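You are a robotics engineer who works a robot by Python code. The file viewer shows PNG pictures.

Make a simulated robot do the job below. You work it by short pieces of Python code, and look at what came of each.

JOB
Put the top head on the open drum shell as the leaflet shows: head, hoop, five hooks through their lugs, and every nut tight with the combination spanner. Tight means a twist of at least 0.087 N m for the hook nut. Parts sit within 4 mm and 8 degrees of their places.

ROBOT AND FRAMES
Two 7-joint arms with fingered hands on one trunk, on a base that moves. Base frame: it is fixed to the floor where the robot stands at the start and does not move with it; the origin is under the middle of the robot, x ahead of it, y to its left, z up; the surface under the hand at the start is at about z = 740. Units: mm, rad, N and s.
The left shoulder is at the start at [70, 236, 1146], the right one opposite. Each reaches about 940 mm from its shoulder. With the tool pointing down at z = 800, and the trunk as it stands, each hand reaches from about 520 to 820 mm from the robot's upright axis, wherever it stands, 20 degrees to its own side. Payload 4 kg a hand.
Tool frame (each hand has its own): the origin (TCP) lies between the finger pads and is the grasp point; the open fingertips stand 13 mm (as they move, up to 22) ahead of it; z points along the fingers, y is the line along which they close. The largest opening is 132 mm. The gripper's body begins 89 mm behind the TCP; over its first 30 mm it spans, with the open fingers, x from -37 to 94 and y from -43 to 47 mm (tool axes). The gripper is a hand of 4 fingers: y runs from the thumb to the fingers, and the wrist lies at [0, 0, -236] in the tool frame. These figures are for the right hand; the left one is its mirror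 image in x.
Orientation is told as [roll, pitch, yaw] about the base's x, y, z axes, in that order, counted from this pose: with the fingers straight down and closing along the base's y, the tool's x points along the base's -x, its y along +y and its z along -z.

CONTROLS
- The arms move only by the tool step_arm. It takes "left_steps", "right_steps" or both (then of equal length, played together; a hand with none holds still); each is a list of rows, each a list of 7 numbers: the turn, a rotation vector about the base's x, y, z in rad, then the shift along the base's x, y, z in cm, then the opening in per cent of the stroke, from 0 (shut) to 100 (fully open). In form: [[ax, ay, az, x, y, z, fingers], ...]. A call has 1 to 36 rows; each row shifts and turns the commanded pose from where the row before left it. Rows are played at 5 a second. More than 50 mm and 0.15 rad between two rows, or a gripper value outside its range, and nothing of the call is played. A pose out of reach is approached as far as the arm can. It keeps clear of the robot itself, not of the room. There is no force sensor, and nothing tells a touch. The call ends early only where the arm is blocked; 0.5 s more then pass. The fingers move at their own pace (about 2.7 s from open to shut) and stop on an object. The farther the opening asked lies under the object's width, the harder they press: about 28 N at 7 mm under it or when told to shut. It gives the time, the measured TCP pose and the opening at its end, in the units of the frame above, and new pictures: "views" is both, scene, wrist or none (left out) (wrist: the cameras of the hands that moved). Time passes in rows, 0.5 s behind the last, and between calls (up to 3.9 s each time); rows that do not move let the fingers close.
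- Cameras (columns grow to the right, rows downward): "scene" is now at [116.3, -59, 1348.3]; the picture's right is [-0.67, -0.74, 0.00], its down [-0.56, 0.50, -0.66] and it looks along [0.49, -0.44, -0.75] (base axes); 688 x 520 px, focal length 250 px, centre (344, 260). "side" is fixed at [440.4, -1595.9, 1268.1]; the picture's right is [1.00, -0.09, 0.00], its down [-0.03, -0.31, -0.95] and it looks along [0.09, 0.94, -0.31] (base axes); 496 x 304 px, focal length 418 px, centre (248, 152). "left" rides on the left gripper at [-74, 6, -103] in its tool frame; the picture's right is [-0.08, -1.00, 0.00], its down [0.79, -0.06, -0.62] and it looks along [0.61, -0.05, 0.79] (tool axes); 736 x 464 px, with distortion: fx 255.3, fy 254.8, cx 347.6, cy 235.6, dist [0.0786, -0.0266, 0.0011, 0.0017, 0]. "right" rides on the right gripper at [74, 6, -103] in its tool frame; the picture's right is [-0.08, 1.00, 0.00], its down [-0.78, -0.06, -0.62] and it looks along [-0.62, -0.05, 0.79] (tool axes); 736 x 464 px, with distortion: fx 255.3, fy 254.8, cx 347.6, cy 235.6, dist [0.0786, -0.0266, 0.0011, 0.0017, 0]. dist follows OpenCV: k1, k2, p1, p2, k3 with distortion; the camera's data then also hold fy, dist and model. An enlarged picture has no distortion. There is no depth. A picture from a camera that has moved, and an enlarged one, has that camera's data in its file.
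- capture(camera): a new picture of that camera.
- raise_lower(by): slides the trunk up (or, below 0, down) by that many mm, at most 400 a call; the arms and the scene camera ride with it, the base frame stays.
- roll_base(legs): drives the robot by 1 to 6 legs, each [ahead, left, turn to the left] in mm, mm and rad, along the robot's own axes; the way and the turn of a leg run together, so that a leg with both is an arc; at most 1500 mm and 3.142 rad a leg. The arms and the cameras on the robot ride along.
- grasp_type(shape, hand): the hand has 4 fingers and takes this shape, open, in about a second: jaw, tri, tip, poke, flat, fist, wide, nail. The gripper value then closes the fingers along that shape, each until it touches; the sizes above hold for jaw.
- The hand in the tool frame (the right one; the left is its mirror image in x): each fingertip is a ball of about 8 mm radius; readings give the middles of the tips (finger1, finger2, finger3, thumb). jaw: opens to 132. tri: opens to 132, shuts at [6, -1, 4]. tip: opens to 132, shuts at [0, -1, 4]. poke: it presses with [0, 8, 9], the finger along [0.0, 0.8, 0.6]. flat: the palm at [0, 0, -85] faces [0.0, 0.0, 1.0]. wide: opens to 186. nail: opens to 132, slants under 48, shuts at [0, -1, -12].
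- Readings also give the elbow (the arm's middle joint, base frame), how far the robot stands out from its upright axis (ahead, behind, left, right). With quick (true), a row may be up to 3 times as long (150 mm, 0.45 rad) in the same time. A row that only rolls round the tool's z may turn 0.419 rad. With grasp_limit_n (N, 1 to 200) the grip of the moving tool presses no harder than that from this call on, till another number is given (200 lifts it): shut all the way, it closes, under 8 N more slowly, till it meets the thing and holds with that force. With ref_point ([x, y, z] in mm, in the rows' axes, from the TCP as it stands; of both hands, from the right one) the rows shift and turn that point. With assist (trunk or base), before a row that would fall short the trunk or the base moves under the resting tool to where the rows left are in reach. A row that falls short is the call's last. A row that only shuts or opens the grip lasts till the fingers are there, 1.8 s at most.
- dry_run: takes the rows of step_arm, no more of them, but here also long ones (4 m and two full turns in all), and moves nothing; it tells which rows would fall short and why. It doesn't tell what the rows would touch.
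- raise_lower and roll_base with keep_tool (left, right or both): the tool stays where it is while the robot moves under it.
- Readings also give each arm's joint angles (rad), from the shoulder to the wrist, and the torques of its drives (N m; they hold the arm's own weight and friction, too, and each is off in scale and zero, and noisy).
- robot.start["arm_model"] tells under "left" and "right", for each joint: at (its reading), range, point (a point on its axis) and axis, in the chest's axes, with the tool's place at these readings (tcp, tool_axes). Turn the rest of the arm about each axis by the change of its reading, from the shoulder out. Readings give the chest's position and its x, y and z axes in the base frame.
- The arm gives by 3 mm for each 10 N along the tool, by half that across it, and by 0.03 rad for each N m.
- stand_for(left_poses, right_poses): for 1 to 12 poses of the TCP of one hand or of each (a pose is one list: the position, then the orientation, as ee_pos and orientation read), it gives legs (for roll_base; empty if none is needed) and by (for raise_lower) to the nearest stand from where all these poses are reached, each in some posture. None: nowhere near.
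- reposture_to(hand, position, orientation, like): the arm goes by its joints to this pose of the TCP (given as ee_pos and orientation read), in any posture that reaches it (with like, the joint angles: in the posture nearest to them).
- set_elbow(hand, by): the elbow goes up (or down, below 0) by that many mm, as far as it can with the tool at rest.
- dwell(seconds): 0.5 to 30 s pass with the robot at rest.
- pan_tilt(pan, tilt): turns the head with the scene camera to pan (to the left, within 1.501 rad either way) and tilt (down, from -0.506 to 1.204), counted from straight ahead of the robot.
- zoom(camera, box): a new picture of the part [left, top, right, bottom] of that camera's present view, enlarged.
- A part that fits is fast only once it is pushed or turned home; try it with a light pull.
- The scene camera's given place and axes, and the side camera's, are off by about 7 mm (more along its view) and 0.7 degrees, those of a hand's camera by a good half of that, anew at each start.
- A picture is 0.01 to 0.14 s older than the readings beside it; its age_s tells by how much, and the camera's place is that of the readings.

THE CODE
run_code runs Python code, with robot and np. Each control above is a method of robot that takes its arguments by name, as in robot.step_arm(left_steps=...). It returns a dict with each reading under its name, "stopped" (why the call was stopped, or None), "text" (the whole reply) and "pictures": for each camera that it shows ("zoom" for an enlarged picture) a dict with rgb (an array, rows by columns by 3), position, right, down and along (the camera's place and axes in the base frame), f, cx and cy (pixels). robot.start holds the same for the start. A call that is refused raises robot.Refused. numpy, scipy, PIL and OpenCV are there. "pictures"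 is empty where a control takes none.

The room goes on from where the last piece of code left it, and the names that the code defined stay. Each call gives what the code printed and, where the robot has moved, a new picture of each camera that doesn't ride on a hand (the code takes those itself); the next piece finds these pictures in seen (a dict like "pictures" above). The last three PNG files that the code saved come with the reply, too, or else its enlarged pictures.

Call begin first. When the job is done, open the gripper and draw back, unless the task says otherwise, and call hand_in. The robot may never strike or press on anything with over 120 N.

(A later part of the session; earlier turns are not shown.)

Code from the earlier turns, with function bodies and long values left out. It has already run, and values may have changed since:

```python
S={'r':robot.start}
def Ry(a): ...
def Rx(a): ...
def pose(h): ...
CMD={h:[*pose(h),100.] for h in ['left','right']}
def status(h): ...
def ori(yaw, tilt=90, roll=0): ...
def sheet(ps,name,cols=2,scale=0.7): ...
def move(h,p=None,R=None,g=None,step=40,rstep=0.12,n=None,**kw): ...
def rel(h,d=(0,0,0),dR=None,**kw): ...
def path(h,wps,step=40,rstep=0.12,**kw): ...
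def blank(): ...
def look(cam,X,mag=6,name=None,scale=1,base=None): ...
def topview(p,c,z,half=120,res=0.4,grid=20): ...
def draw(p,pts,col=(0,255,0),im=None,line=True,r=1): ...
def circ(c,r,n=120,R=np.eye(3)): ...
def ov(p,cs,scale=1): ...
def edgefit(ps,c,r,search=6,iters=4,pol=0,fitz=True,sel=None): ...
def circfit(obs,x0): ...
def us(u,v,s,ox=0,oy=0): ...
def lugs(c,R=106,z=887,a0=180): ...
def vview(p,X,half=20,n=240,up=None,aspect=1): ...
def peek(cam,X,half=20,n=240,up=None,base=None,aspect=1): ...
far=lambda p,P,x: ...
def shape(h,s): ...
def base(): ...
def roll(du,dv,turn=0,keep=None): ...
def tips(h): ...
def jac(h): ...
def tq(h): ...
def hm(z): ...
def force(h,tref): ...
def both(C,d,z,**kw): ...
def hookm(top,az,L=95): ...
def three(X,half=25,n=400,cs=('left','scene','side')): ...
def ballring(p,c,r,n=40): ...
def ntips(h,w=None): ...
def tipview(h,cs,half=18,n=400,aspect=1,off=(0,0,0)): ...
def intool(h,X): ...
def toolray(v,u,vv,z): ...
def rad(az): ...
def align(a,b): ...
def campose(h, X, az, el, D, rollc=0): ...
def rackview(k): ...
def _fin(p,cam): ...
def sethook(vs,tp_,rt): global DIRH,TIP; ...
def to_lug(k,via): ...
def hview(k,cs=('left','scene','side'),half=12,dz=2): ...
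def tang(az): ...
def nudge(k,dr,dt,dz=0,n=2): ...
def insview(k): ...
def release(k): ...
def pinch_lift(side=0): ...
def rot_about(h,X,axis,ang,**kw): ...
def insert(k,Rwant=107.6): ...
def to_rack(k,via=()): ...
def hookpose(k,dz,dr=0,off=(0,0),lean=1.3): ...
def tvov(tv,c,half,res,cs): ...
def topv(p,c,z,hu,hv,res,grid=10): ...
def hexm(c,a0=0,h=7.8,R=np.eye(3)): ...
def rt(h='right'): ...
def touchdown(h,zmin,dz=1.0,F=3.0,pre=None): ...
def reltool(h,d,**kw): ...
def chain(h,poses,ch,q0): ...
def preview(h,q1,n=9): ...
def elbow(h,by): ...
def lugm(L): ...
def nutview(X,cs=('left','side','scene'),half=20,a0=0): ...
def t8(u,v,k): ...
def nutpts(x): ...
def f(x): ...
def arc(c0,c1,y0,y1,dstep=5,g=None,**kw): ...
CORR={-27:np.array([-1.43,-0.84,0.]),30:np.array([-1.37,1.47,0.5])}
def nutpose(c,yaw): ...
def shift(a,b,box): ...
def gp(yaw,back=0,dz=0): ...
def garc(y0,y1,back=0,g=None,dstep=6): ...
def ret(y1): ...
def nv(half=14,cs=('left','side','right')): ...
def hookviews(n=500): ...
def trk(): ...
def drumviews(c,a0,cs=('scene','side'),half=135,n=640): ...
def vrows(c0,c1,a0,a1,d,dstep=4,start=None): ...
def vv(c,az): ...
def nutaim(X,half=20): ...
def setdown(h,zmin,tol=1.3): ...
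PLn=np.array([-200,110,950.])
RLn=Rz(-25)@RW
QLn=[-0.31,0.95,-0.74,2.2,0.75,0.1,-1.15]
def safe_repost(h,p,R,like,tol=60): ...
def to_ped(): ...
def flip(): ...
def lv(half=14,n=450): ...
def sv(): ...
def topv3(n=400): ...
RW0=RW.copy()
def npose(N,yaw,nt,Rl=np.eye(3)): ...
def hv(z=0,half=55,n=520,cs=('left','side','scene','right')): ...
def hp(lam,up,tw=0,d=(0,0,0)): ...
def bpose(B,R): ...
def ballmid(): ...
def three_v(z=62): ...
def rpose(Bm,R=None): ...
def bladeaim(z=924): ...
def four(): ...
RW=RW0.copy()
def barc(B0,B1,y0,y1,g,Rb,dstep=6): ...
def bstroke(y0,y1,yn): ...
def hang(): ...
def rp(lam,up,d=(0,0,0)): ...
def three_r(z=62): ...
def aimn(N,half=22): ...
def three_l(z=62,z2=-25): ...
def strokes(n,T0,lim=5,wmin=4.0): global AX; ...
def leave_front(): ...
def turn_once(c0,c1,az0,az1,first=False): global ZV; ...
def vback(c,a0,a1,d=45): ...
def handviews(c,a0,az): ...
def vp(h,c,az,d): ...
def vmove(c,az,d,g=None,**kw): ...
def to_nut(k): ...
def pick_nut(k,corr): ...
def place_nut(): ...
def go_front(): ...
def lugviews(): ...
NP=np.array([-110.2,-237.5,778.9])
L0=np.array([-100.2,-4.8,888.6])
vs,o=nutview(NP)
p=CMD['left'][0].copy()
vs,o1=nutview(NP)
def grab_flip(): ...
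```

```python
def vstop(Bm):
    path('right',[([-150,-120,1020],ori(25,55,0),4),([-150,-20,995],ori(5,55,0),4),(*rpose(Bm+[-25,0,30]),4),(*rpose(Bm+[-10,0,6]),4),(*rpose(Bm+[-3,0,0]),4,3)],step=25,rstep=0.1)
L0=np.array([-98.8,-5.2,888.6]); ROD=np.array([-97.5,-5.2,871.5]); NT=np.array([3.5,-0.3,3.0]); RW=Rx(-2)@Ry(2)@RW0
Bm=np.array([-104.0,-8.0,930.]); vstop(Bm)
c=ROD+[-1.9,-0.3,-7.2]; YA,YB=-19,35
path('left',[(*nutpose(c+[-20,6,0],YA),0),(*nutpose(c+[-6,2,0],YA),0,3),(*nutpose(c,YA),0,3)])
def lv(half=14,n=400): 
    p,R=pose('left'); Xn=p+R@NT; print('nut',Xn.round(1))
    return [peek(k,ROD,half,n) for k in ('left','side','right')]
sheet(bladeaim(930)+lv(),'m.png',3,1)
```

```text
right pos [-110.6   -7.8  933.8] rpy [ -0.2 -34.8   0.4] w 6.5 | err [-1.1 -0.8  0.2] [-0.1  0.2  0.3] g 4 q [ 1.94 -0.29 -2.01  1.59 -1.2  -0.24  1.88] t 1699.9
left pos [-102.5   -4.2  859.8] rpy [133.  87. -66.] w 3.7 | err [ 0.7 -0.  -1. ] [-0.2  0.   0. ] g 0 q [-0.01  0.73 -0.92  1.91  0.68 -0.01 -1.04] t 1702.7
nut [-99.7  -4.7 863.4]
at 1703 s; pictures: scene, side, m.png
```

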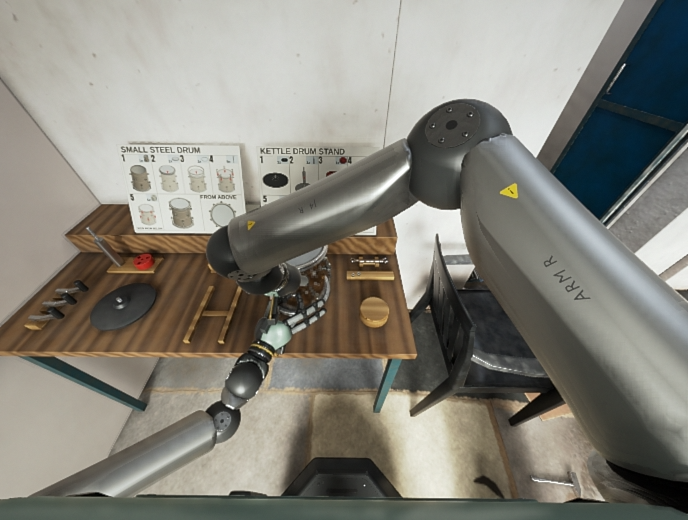

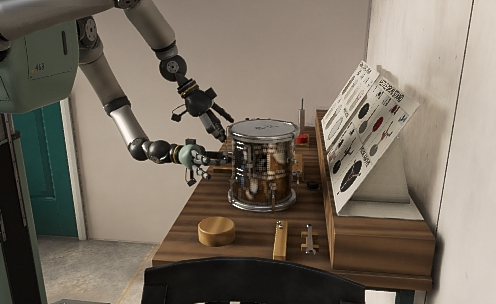

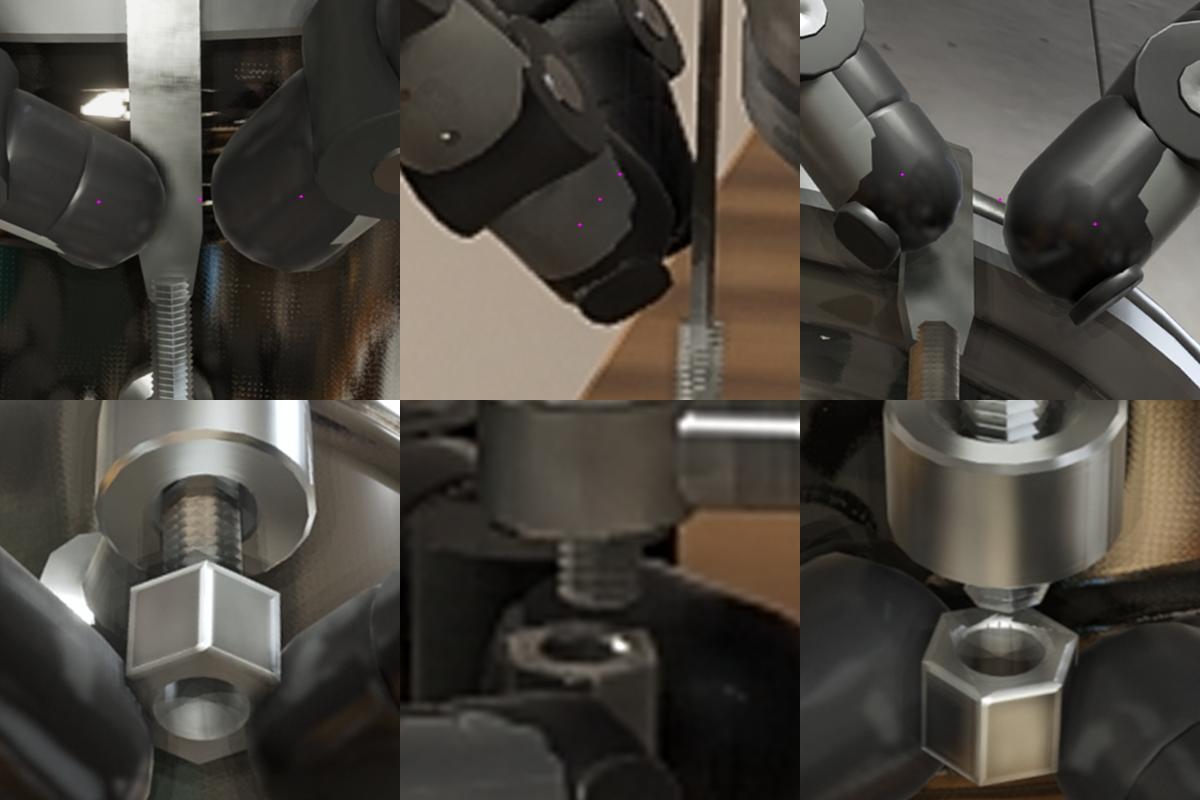

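```python
rel('right',[3.9,2.4,0],n=3,q=True)
c=c+[1.0,-0.3,1.5]; path('left',[(*nutpose(c,YA),0,2)],q=True)
def claw(): return peek('right',L0+[6,0,72],12,300)
k0=claw(); a=lv()
c=c+[0,0,3.4]; path('left',[(*nutpose(c,YA),0,3)],q=True)
for i in range(5):
    k1=claw(); sh=shift(k0,k1,(80,50,220,130)); print(sh,pose('left')[0].round(1))
    if sh[0][1]<-0.25: break
    c=c+[0,0,0.7]; path('left',[(*nutpose(c,YA),0,1)],q=True)
sheet(a+[k0]+lv()+[claw()],'m.png',4,0.9)
```

```text
nut [-96.9  -5.1 865.8]
(array([ 1.52, -0.08]), 0.92) [-101.1   -4.8  864.7]
(array([ 1.52, -0.08]), 0.93) [-101.4   -4.4  865.6]
(array([ 1.52, -0.08]), 0.93) [-101.4   -4.4  865.7]
(array([ 2.4 , -0.16]), 0.89) [-101.1   -4.8  867. ]
(array([-5.52,  5.84]), 0.77) [-102.3   -5.7  868.4]
nut [-99.3  -6.2 871.9]
at 1707 s; pictures: scene, side, m.png
```

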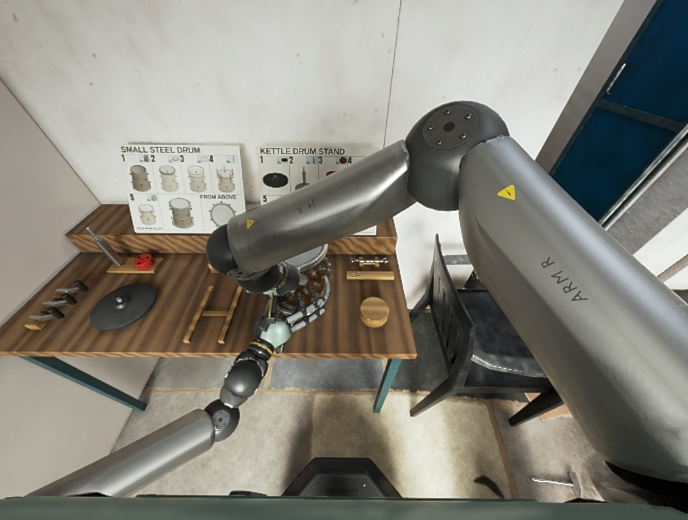

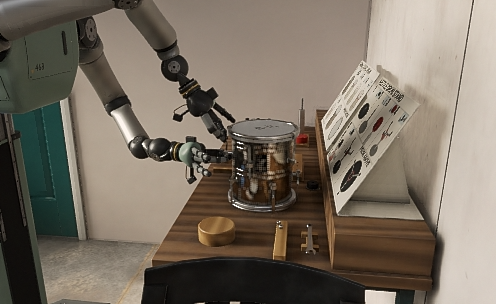

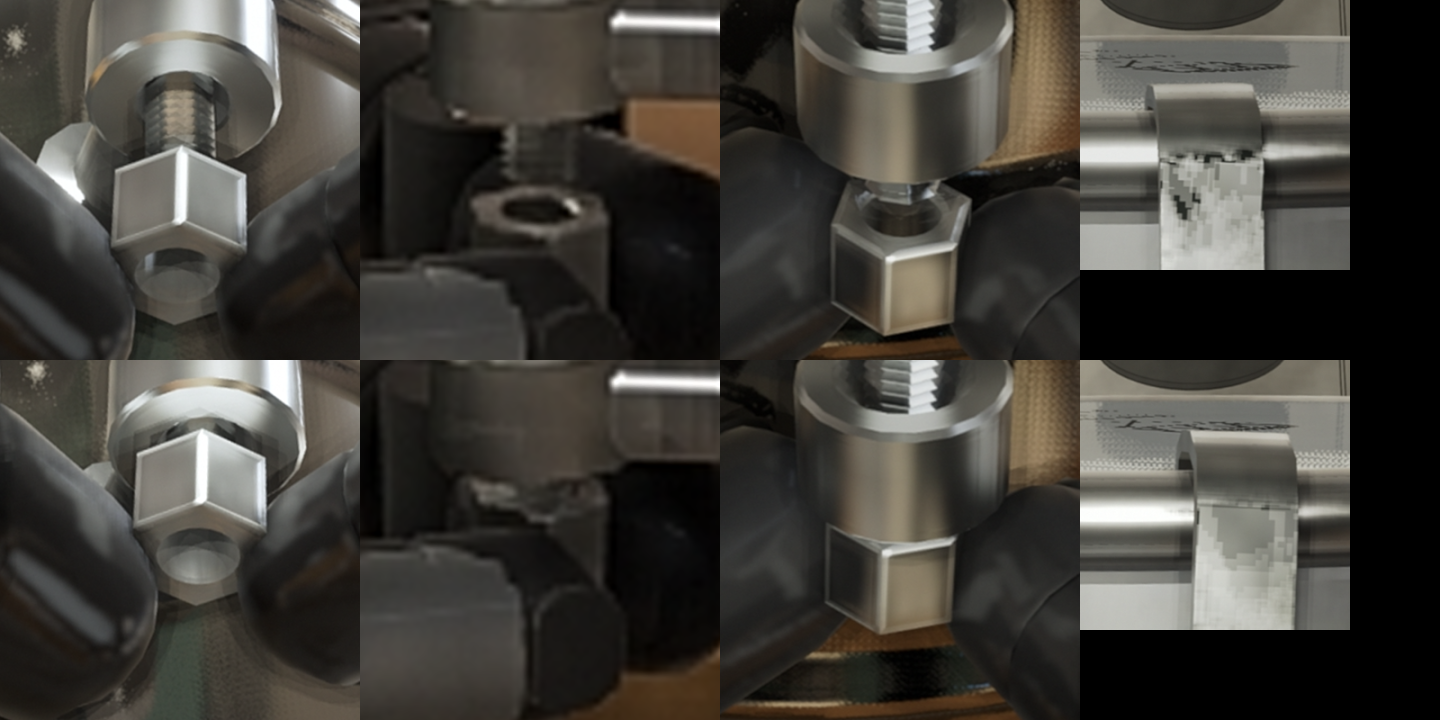

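```python
c1=c+[0,0.6,-0.2]; arc(c,c1,YA,8,g=0); a=lv()+[claw()]
c2=c1+[0,0.4,-0.7]; arc(c1,c2,8,YB,g=0); c=c2; print(S['r']['left_grip_width'])
sheet(a+lv()+[claw()],'m.png',4,0.9)
```

```text
nut [-99.3  -5.3 871.7]
3.2
nut [-98.1  -4.2 871.5]
at 1711 s; pictures: scene, side, m.png
```

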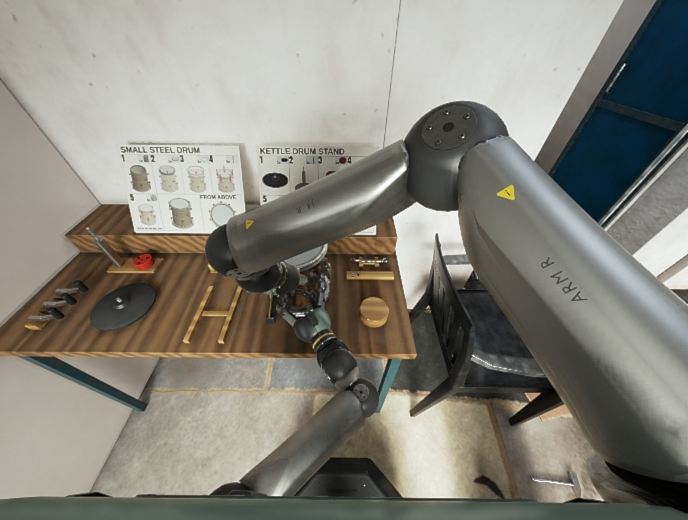

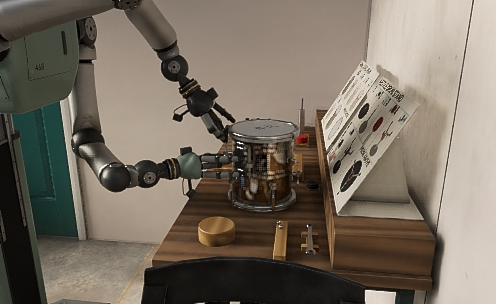

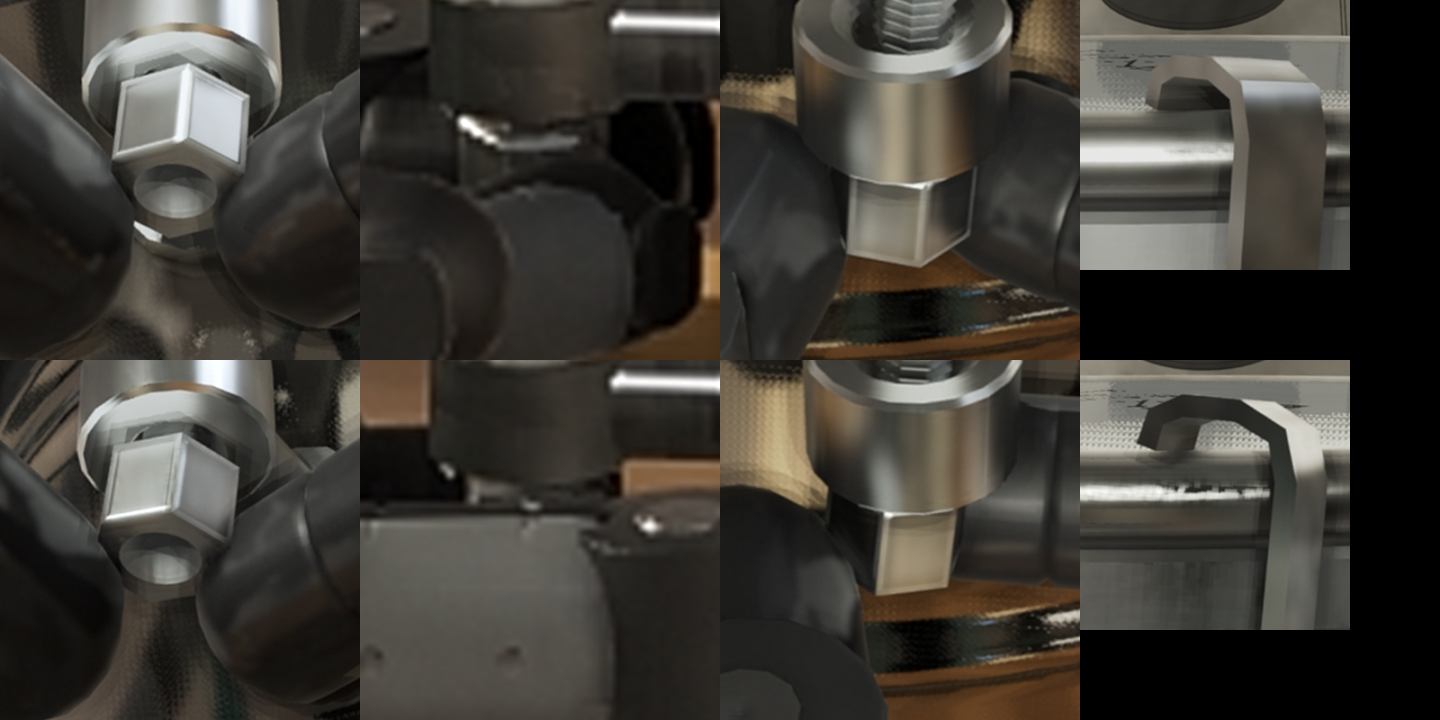

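```python
import inspect
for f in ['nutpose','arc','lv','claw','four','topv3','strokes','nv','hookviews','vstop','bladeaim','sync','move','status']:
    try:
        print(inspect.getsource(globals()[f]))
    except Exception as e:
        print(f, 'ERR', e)
print(RW, RW0, NT, YA, YB, L0)
status()
```

```text
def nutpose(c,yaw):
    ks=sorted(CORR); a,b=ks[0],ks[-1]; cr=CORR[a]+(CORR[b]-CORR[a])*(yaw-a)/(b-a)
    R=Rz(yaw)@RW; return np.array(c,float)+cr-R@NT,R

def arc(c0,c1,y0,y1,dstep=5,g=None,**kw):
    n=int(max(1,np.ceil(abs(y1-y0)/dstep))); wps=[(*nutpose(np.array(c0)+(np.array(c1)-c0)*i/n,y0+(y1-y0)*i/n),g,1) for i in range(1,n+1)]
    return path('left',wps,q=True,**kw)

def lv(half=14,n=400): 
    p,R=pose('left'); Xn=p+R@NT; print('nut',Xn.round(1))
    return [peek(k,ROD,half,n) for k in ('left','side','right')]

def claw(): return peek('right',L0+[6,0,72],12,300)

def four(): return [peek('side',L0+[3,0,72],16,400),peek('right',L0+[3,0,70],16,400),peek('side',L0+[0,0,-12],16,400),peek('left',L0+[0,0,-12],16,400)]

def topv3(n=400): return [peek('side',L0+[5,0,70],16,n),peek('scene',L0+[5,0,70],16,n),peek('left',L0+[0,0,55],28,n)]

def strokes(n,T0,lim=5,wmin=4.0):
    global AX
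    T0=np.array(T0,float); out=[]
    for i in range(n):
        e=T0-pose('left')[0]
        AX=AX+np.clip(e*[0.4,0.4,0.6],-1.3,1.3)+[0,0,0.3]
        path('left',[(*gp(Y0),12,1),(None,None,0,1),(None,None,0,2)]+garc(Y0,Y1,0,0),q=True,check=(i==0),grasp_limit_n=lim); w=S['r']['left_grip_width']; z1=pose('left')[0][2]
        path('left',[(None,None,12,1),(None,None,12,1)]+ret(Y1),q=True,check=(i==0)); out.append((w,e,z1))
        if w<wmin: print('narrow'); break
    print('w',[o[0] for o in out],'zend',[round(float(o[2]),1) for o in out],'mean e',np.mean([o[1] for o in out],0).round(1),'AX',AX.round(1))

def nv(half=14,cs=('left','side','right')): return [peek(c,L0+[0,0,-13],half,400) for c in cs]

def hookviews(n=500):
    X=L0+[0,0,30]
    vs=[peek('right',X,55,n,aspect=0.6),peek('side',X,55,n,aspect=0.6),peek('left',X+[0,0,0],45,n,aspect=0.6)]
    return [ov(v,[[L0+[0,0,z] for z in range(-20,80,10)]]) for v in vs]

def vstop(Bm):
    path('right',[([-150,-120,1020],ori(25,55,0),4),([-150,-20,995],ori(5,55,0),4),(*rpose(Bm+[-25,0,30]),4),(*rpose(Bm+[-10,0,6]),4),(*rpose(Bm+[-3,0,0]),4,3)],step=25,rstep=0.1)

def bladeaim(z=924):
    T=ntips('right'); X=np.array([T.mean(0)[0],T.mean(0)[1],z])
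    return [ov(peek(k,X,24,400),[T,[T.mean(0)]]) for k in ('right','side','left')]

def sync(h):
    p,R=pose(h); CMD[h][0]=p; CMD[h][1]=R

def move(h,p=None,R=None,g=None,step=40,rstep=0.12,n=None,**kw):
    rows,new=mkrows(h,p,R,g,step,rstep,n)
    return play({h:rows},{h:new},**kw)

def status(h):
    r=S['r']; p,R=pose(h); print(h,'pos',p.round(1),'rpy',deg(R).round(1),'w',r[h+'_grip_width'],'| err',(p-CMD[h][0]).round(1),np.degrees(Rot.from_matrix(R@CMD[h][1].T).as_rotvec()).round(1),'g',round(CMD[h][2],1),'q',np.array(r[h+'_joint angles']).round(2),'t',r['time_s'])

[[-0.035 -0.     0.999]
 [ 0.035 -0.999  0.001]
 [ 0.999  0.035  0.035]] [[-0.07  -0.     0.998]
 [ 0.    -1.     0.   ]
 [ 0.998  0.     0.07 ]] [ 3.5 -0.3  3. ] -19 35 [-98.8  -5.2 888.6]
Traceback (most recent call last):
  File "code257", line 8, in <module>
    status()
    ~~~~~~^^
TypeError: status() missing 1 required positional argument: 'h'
at 1711 s; pictures: none, as the robot has not moved
```

```python
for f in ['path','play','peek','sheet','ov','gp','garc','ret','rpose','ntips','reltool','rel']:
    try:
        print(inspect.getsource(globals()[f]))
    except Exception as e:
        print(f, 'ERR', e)
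status('left'); status('right'); print(CORR, ROD)
try: print('c',c)
except Exception as e: print(e)
sheet(four()+topv3())
```

```text
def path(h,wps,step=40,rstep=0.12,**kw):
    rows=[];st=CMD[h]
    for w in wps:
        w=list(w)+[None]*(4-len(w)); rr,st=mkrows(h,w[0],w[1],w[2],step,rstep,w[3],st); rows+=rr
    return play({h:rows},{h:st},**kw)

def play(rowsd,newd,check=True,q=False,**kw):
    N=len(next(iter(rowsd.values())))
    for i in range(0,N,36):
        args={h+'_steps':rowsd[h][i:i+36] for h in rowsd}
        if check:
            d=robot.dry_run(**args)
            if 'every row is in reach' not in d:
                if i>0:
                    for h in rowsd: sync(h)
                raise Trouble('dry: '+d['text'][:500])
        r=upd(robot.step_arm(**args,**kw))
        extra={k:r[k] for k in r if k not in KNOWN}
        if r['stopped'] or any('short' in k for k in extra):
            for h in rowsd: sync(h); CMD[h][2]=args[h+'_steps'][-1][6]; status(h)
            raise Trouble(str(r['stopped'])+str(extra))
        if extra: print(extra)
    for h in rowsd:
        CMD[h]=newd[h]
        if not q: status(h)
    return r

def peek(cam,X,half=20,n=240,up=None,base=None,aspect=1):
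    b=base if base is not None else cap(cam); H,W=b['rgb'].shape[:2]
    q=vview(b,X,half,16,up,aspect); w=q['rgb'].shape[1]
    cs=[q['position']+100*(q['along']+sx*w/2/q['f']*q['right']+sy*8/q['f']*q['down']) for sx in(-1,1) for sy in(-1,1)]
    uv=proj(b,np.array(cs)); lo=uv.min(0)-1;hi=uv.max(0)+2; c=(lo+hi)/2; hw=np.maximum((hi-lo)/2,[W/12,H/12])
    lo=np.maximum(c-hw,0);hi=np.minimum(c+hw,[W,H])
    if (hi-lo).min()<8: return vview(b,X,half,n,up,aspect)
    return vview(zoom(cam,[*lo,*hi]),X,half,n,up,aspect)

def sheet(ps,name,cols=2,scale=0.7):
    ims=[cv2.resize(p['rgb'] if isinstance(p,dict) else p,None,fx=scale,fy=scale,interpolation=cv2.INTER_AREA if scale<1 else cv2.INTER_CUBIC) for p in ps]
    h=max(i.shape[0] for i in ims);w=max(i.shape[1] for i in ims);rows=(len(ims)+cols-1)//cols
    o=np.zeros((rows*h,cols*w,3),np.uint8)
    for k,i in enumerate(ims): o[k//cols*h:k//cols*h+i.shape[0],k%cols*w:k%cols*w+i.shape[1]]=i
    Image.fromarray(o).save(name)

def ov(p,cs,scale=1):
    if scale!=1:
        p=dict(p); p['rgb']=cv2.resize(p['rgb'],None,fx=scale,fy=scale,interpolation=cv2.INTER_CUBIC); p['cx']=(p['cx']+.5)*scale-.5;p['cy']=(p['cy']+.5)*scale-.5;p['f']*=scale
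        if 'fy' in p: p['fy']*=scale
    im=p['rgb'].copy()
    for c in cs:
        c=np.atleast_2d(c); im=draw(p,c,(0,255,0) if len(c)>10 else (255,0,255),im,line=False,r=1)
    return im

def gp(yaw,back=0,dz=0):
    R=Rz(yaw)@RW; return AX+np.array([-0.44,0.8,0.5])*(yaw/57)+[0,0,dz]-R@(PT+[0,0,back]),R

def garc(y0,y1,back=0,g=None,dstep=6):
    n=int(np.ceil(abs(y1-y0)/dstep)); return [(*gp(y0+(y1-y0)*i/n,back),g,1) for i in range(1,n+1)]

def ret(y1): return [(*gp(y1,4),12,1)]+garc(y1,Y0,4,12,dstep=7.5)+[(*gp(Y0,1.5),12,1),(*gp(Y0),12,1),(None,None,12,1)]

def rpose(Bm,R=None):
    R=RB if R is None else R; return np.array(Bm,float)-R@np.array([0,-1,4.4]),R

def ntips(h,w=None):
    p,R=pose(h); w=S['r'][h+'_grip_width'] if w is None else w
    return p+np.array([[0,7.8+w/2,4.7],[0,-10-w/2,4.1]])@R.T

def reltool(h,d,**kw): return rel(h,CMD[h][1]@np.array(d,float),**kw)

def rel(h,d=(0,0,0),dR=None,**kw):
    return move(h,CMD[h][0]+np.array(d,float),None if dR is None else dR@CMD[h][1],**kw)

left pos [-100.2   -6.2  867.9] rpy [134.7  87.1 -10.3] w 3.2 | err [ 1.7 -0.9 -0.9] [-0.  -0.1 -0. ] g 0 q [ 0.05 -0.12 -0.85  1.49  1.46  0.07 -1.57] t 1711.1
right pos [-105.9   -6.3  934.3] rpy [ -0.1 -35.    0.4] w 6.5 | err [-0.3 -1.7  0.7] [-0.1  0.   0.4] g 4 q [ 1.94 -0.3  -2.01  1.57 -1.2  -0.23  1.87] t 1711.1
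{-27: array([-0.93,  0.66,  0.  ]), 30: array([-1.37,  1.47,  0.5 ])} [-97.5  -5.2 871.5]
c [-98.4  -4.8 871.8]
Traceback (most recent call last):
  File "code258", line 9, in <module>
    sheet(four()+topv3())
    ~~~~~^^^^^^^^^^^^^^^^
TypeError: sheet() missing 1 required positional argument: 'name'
at 1711 s; pictures: 3829_zoom.png, 3831_zoom.png, 3833_zoom.png
```

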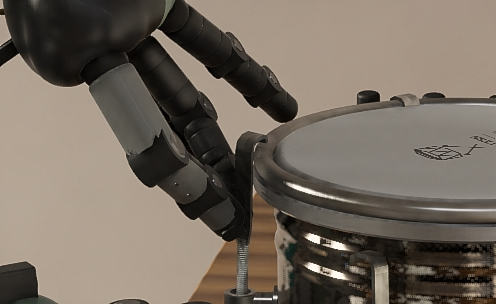

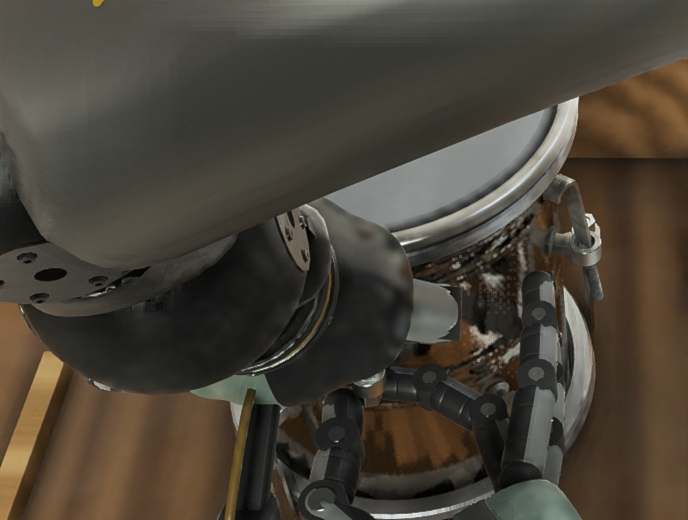

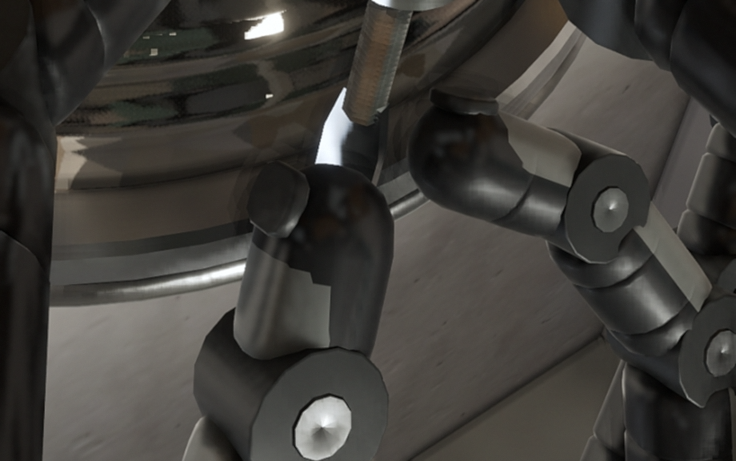

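```python
sheet(four()+topv3(),'a.png',cols=4,scale=1)
```

```text
at 1711 s; pictures: a.png
```

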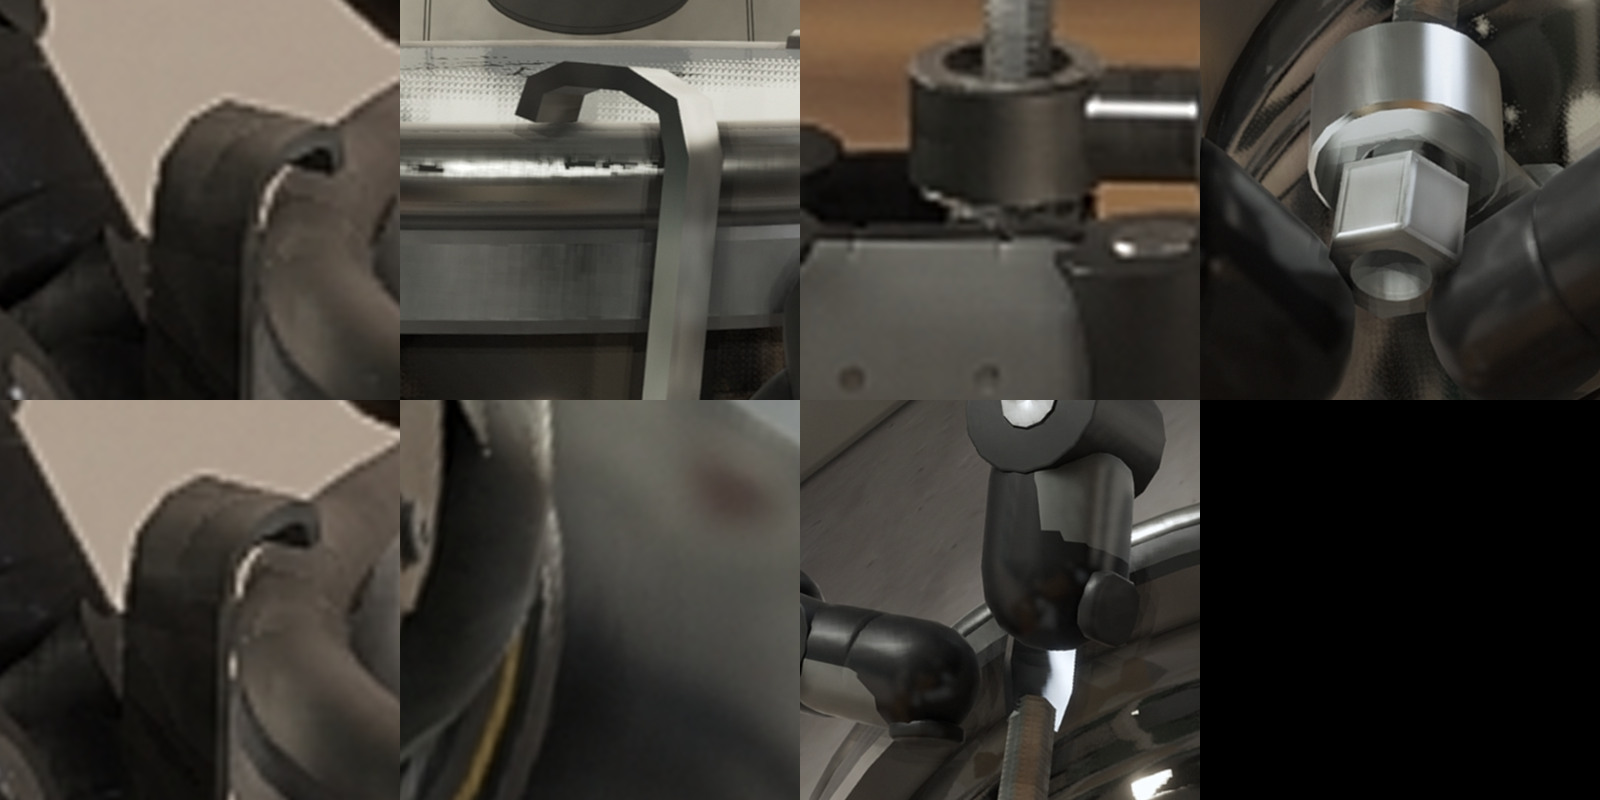

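```python
print(CMD['left'][0], nutpose(c,35)[0])
arc(c,c,35,5,grasp_limit_n=5)
RW=Rx(-1)@Ry(2)@RW0
move('left',*nutpose(c,5),n=2,q=True)
status('left')
sheet(four(),'a.png',cols=4,scale=1)
```

```text
[-101.92    -5.257  868.754] [-101.92    -5.257  868.754]
left pos [-101.4   -5.   868.1] rpy [145.5  87.8 -29.9] w 3.4 | err [ 1.  -0.7 -0.4] [-0.3  0.1 -0.4] g 0 q [-0.12  0.32 -0.82  1.88  0.94 -0.06 -1.47] t 1713.7
at 1714 s; pictures: scene, side, a.png
```

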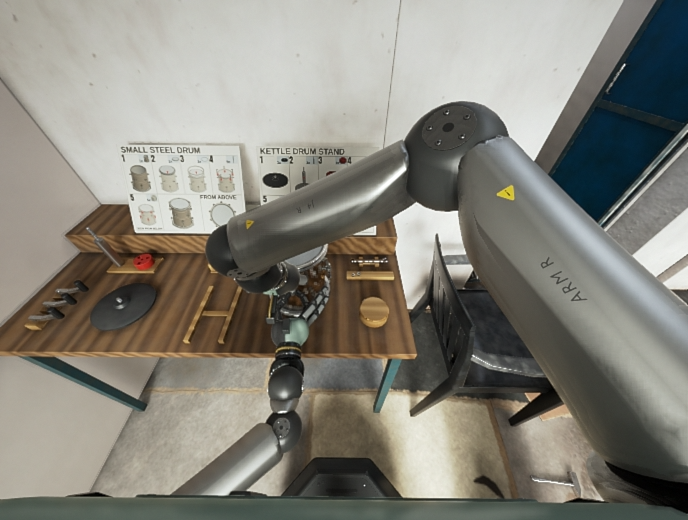

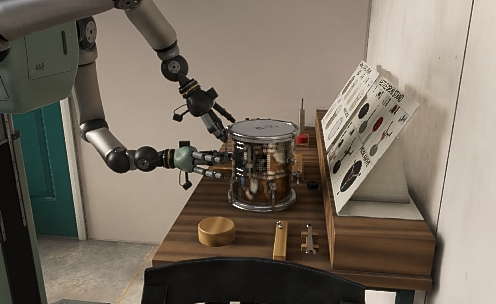

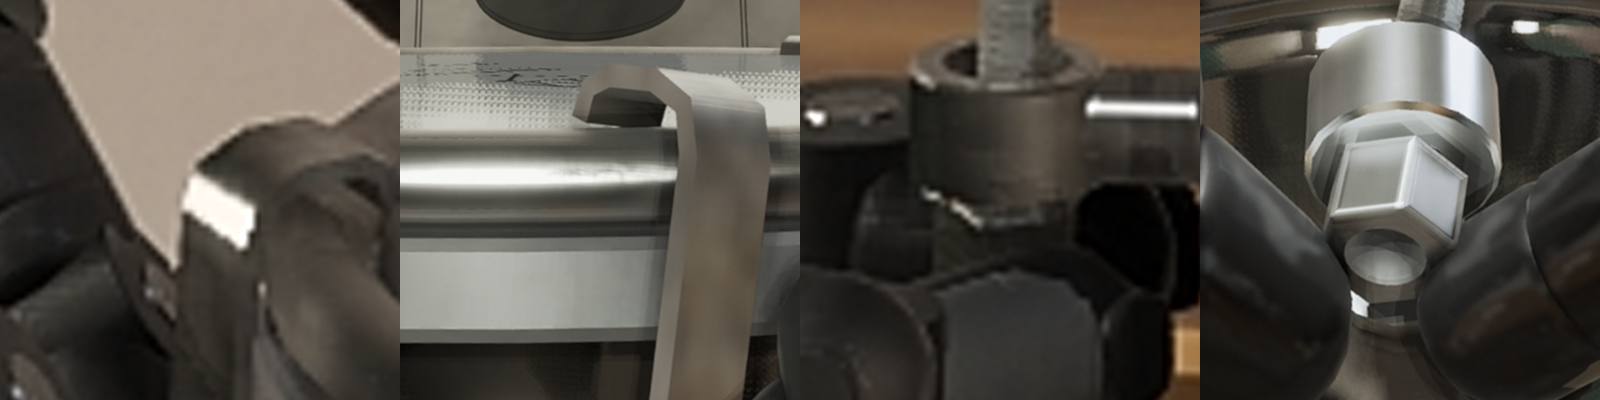

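```python
arc(c,c,5,-17,grasp_limit_n=5)
status('left')
sheet(four()+hookviews(400),'a.png',cols=4,scale=1)
```

```text
left pos [-99.2  -5.  866.5] rpy [147.4  87.7 -49.6] w 3.4 | err [ 3.1 -1.5 -1.8] [-0.2  0.1  0. ] g 0 q [-0.09  0.66 -0.8   1.94  0.61 -0.02 -1.14] t 1715.2
at 1715 s; pictures: scene, side, a.png
```

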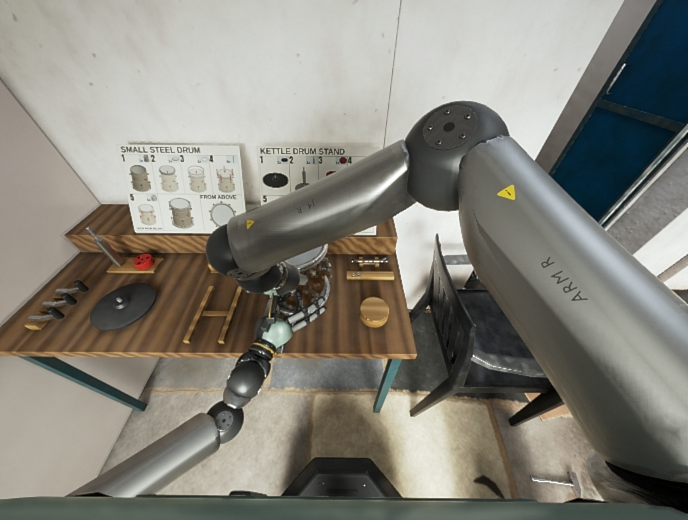

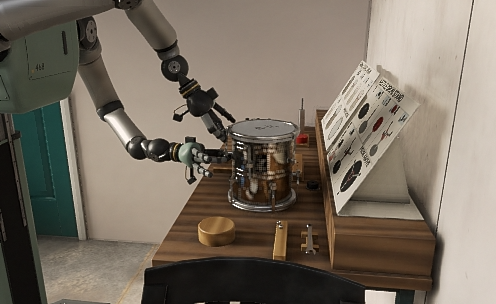

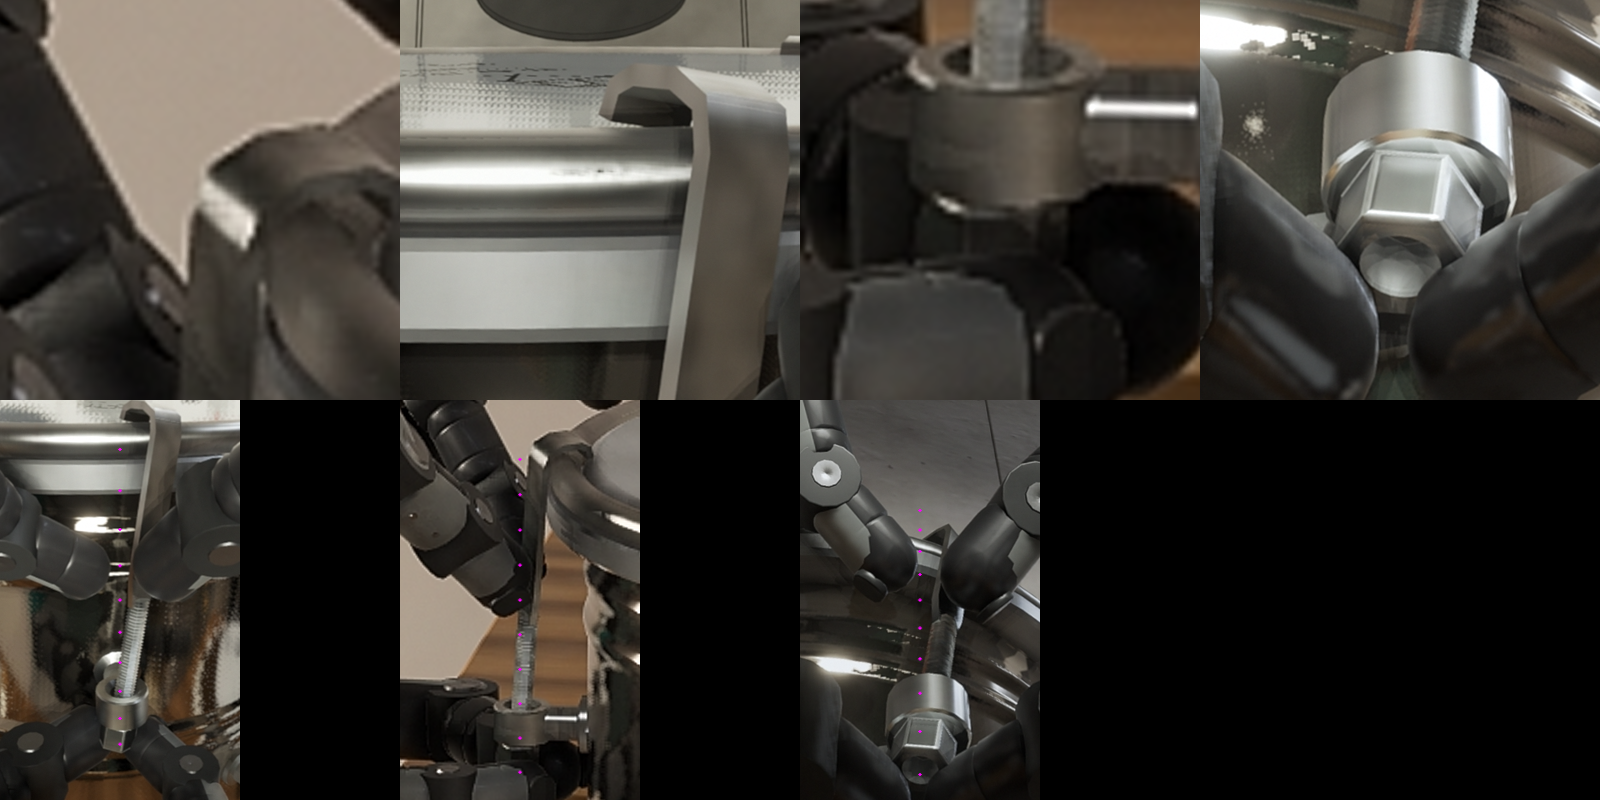

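```python
RW=Rx(-4)@Ry(2)@RW0
c=c+[0,-1.2,0]
move('left',*nutpose(c,-17),n=3,q=True)
status('left')
sheet(four()+hookviews(400),'a.png',cols=4,scale=1)
```

```text
left pos [-101.5   -5.1  867.3] rpy [117.9  85.4 -79.1] w 3.4 | err [ 0.8 -0.2 -1. ] [-0.1 -0.1 -0.1] g 0 q [-0.09  0.65 -0.79  1.94  0.6  -0.02 -1.09] t 1716.1
at 1716 s; pictures: scene, side, a.png
```

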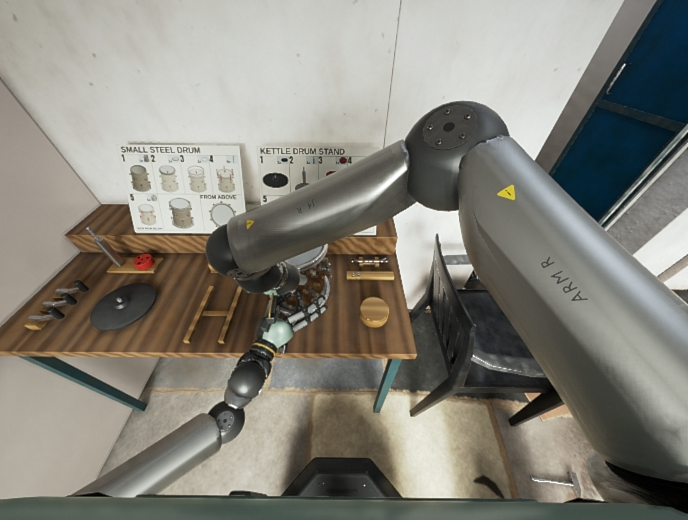

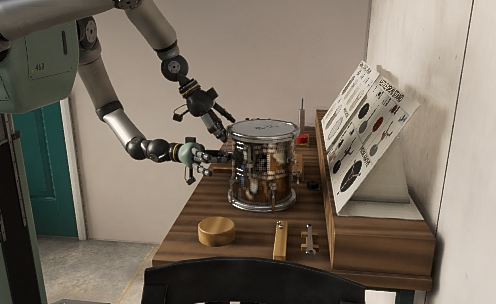

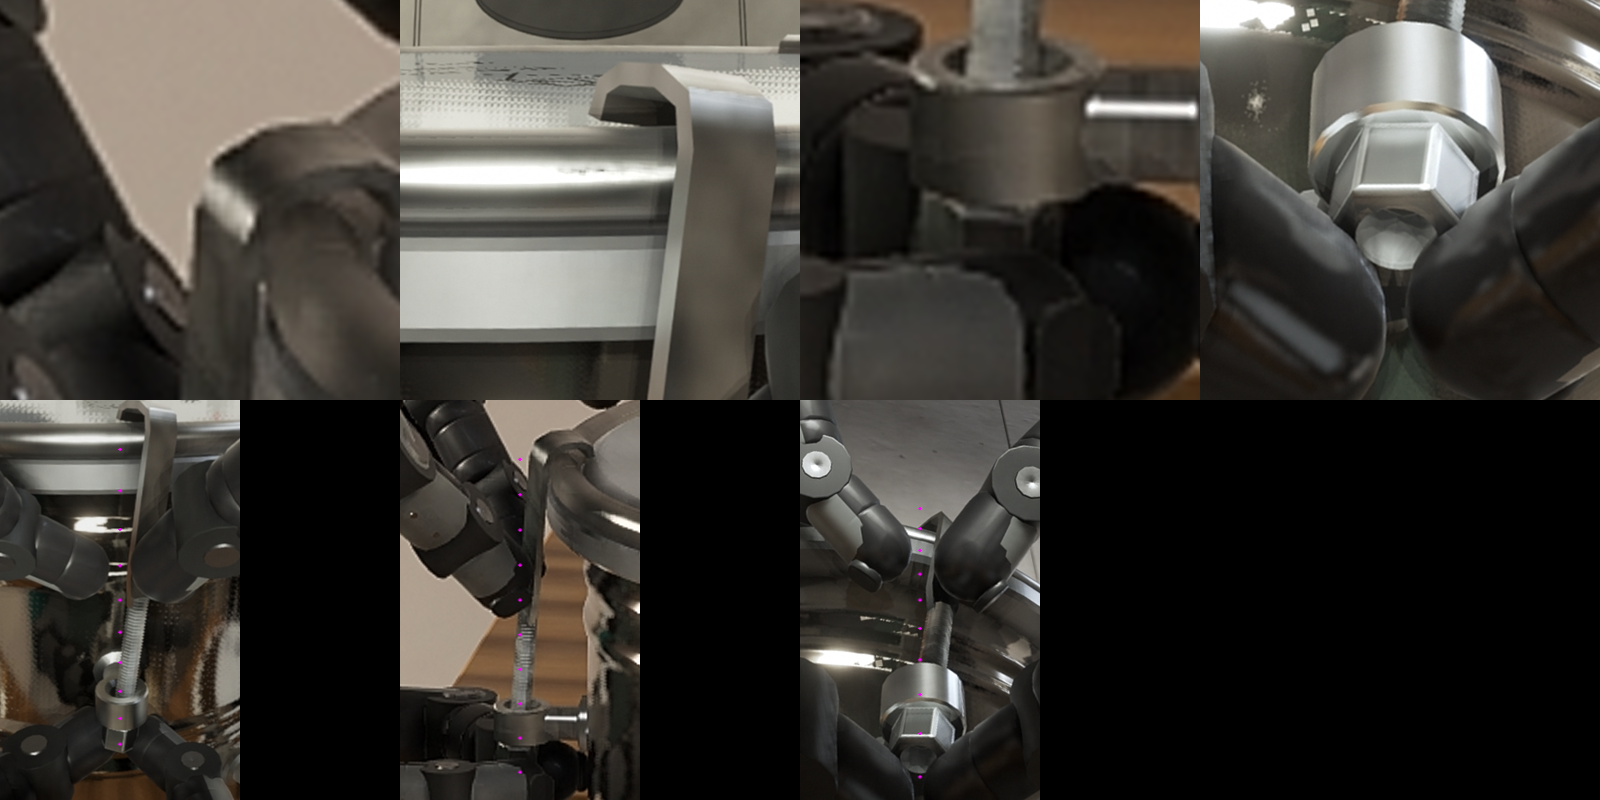

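```python
rel('right',[-5,0,0],n=2,q=True)
status('left')
sheet(four()+hookviews(400),'a.png',cols=4,scale=1)
```

```text
left pos [-99.7  -6.1 866.7] rpy [116.6  85.4 -80.4] w 2.4 | err [ 2.6 -1.2 -1.6] [-0.1 -0.  -0.1] g 0 q [-0.09  0.65 -0.79  1.94  0.6  -0.02 -1.09] t 1717.0
at 1717 s; pictures: scene, side, a.png
```

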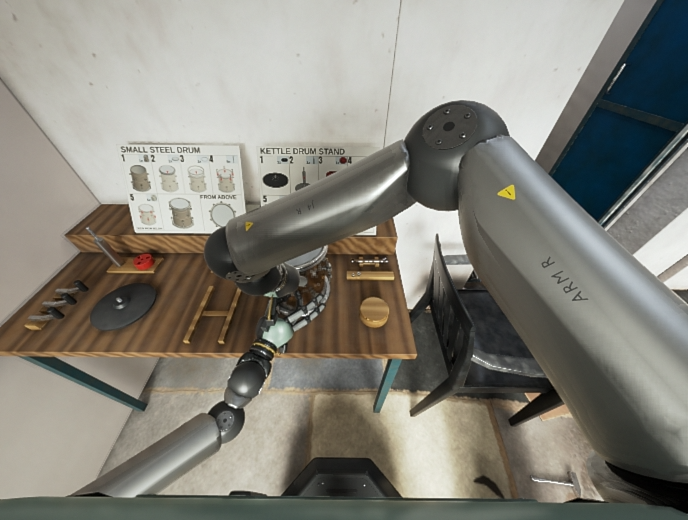

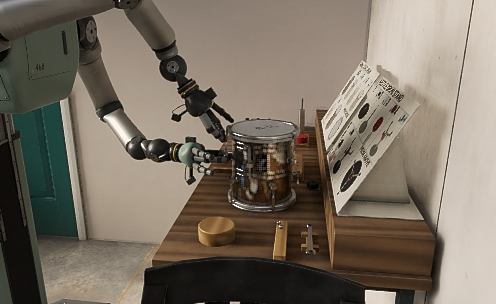

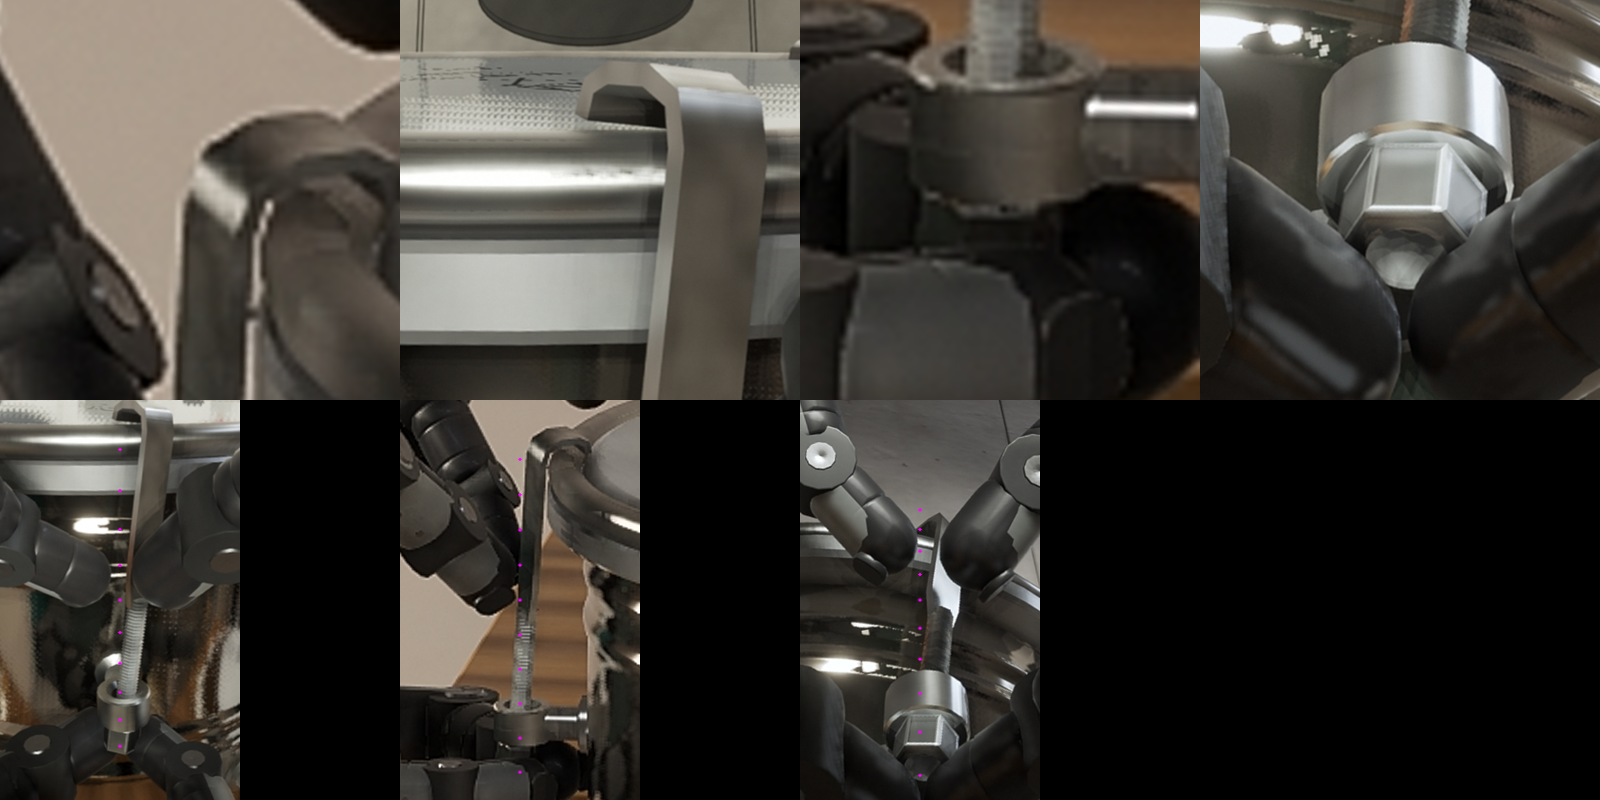

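```python
c=c+[0,-0.5,-3.0]
move('left',*nutpose(c,-17),n=3,q=True)
status('left')
sheet(four()+hookviews(400),'a.png',cols=4,scale=1)
```

```text
left pos [-100.3   -6.3  863.6] rpy [116.9  85.4 -80. ] w 0.2 | err [ 2.  -0.9 -1.7] [-0.1 -0.  -0. ] g 0 q [-0.09  0.65 -0.79  1.93  0.6  -0.01 -1.09] t 1718.1
at 1718 s; pictures: scene, side, a.png
```

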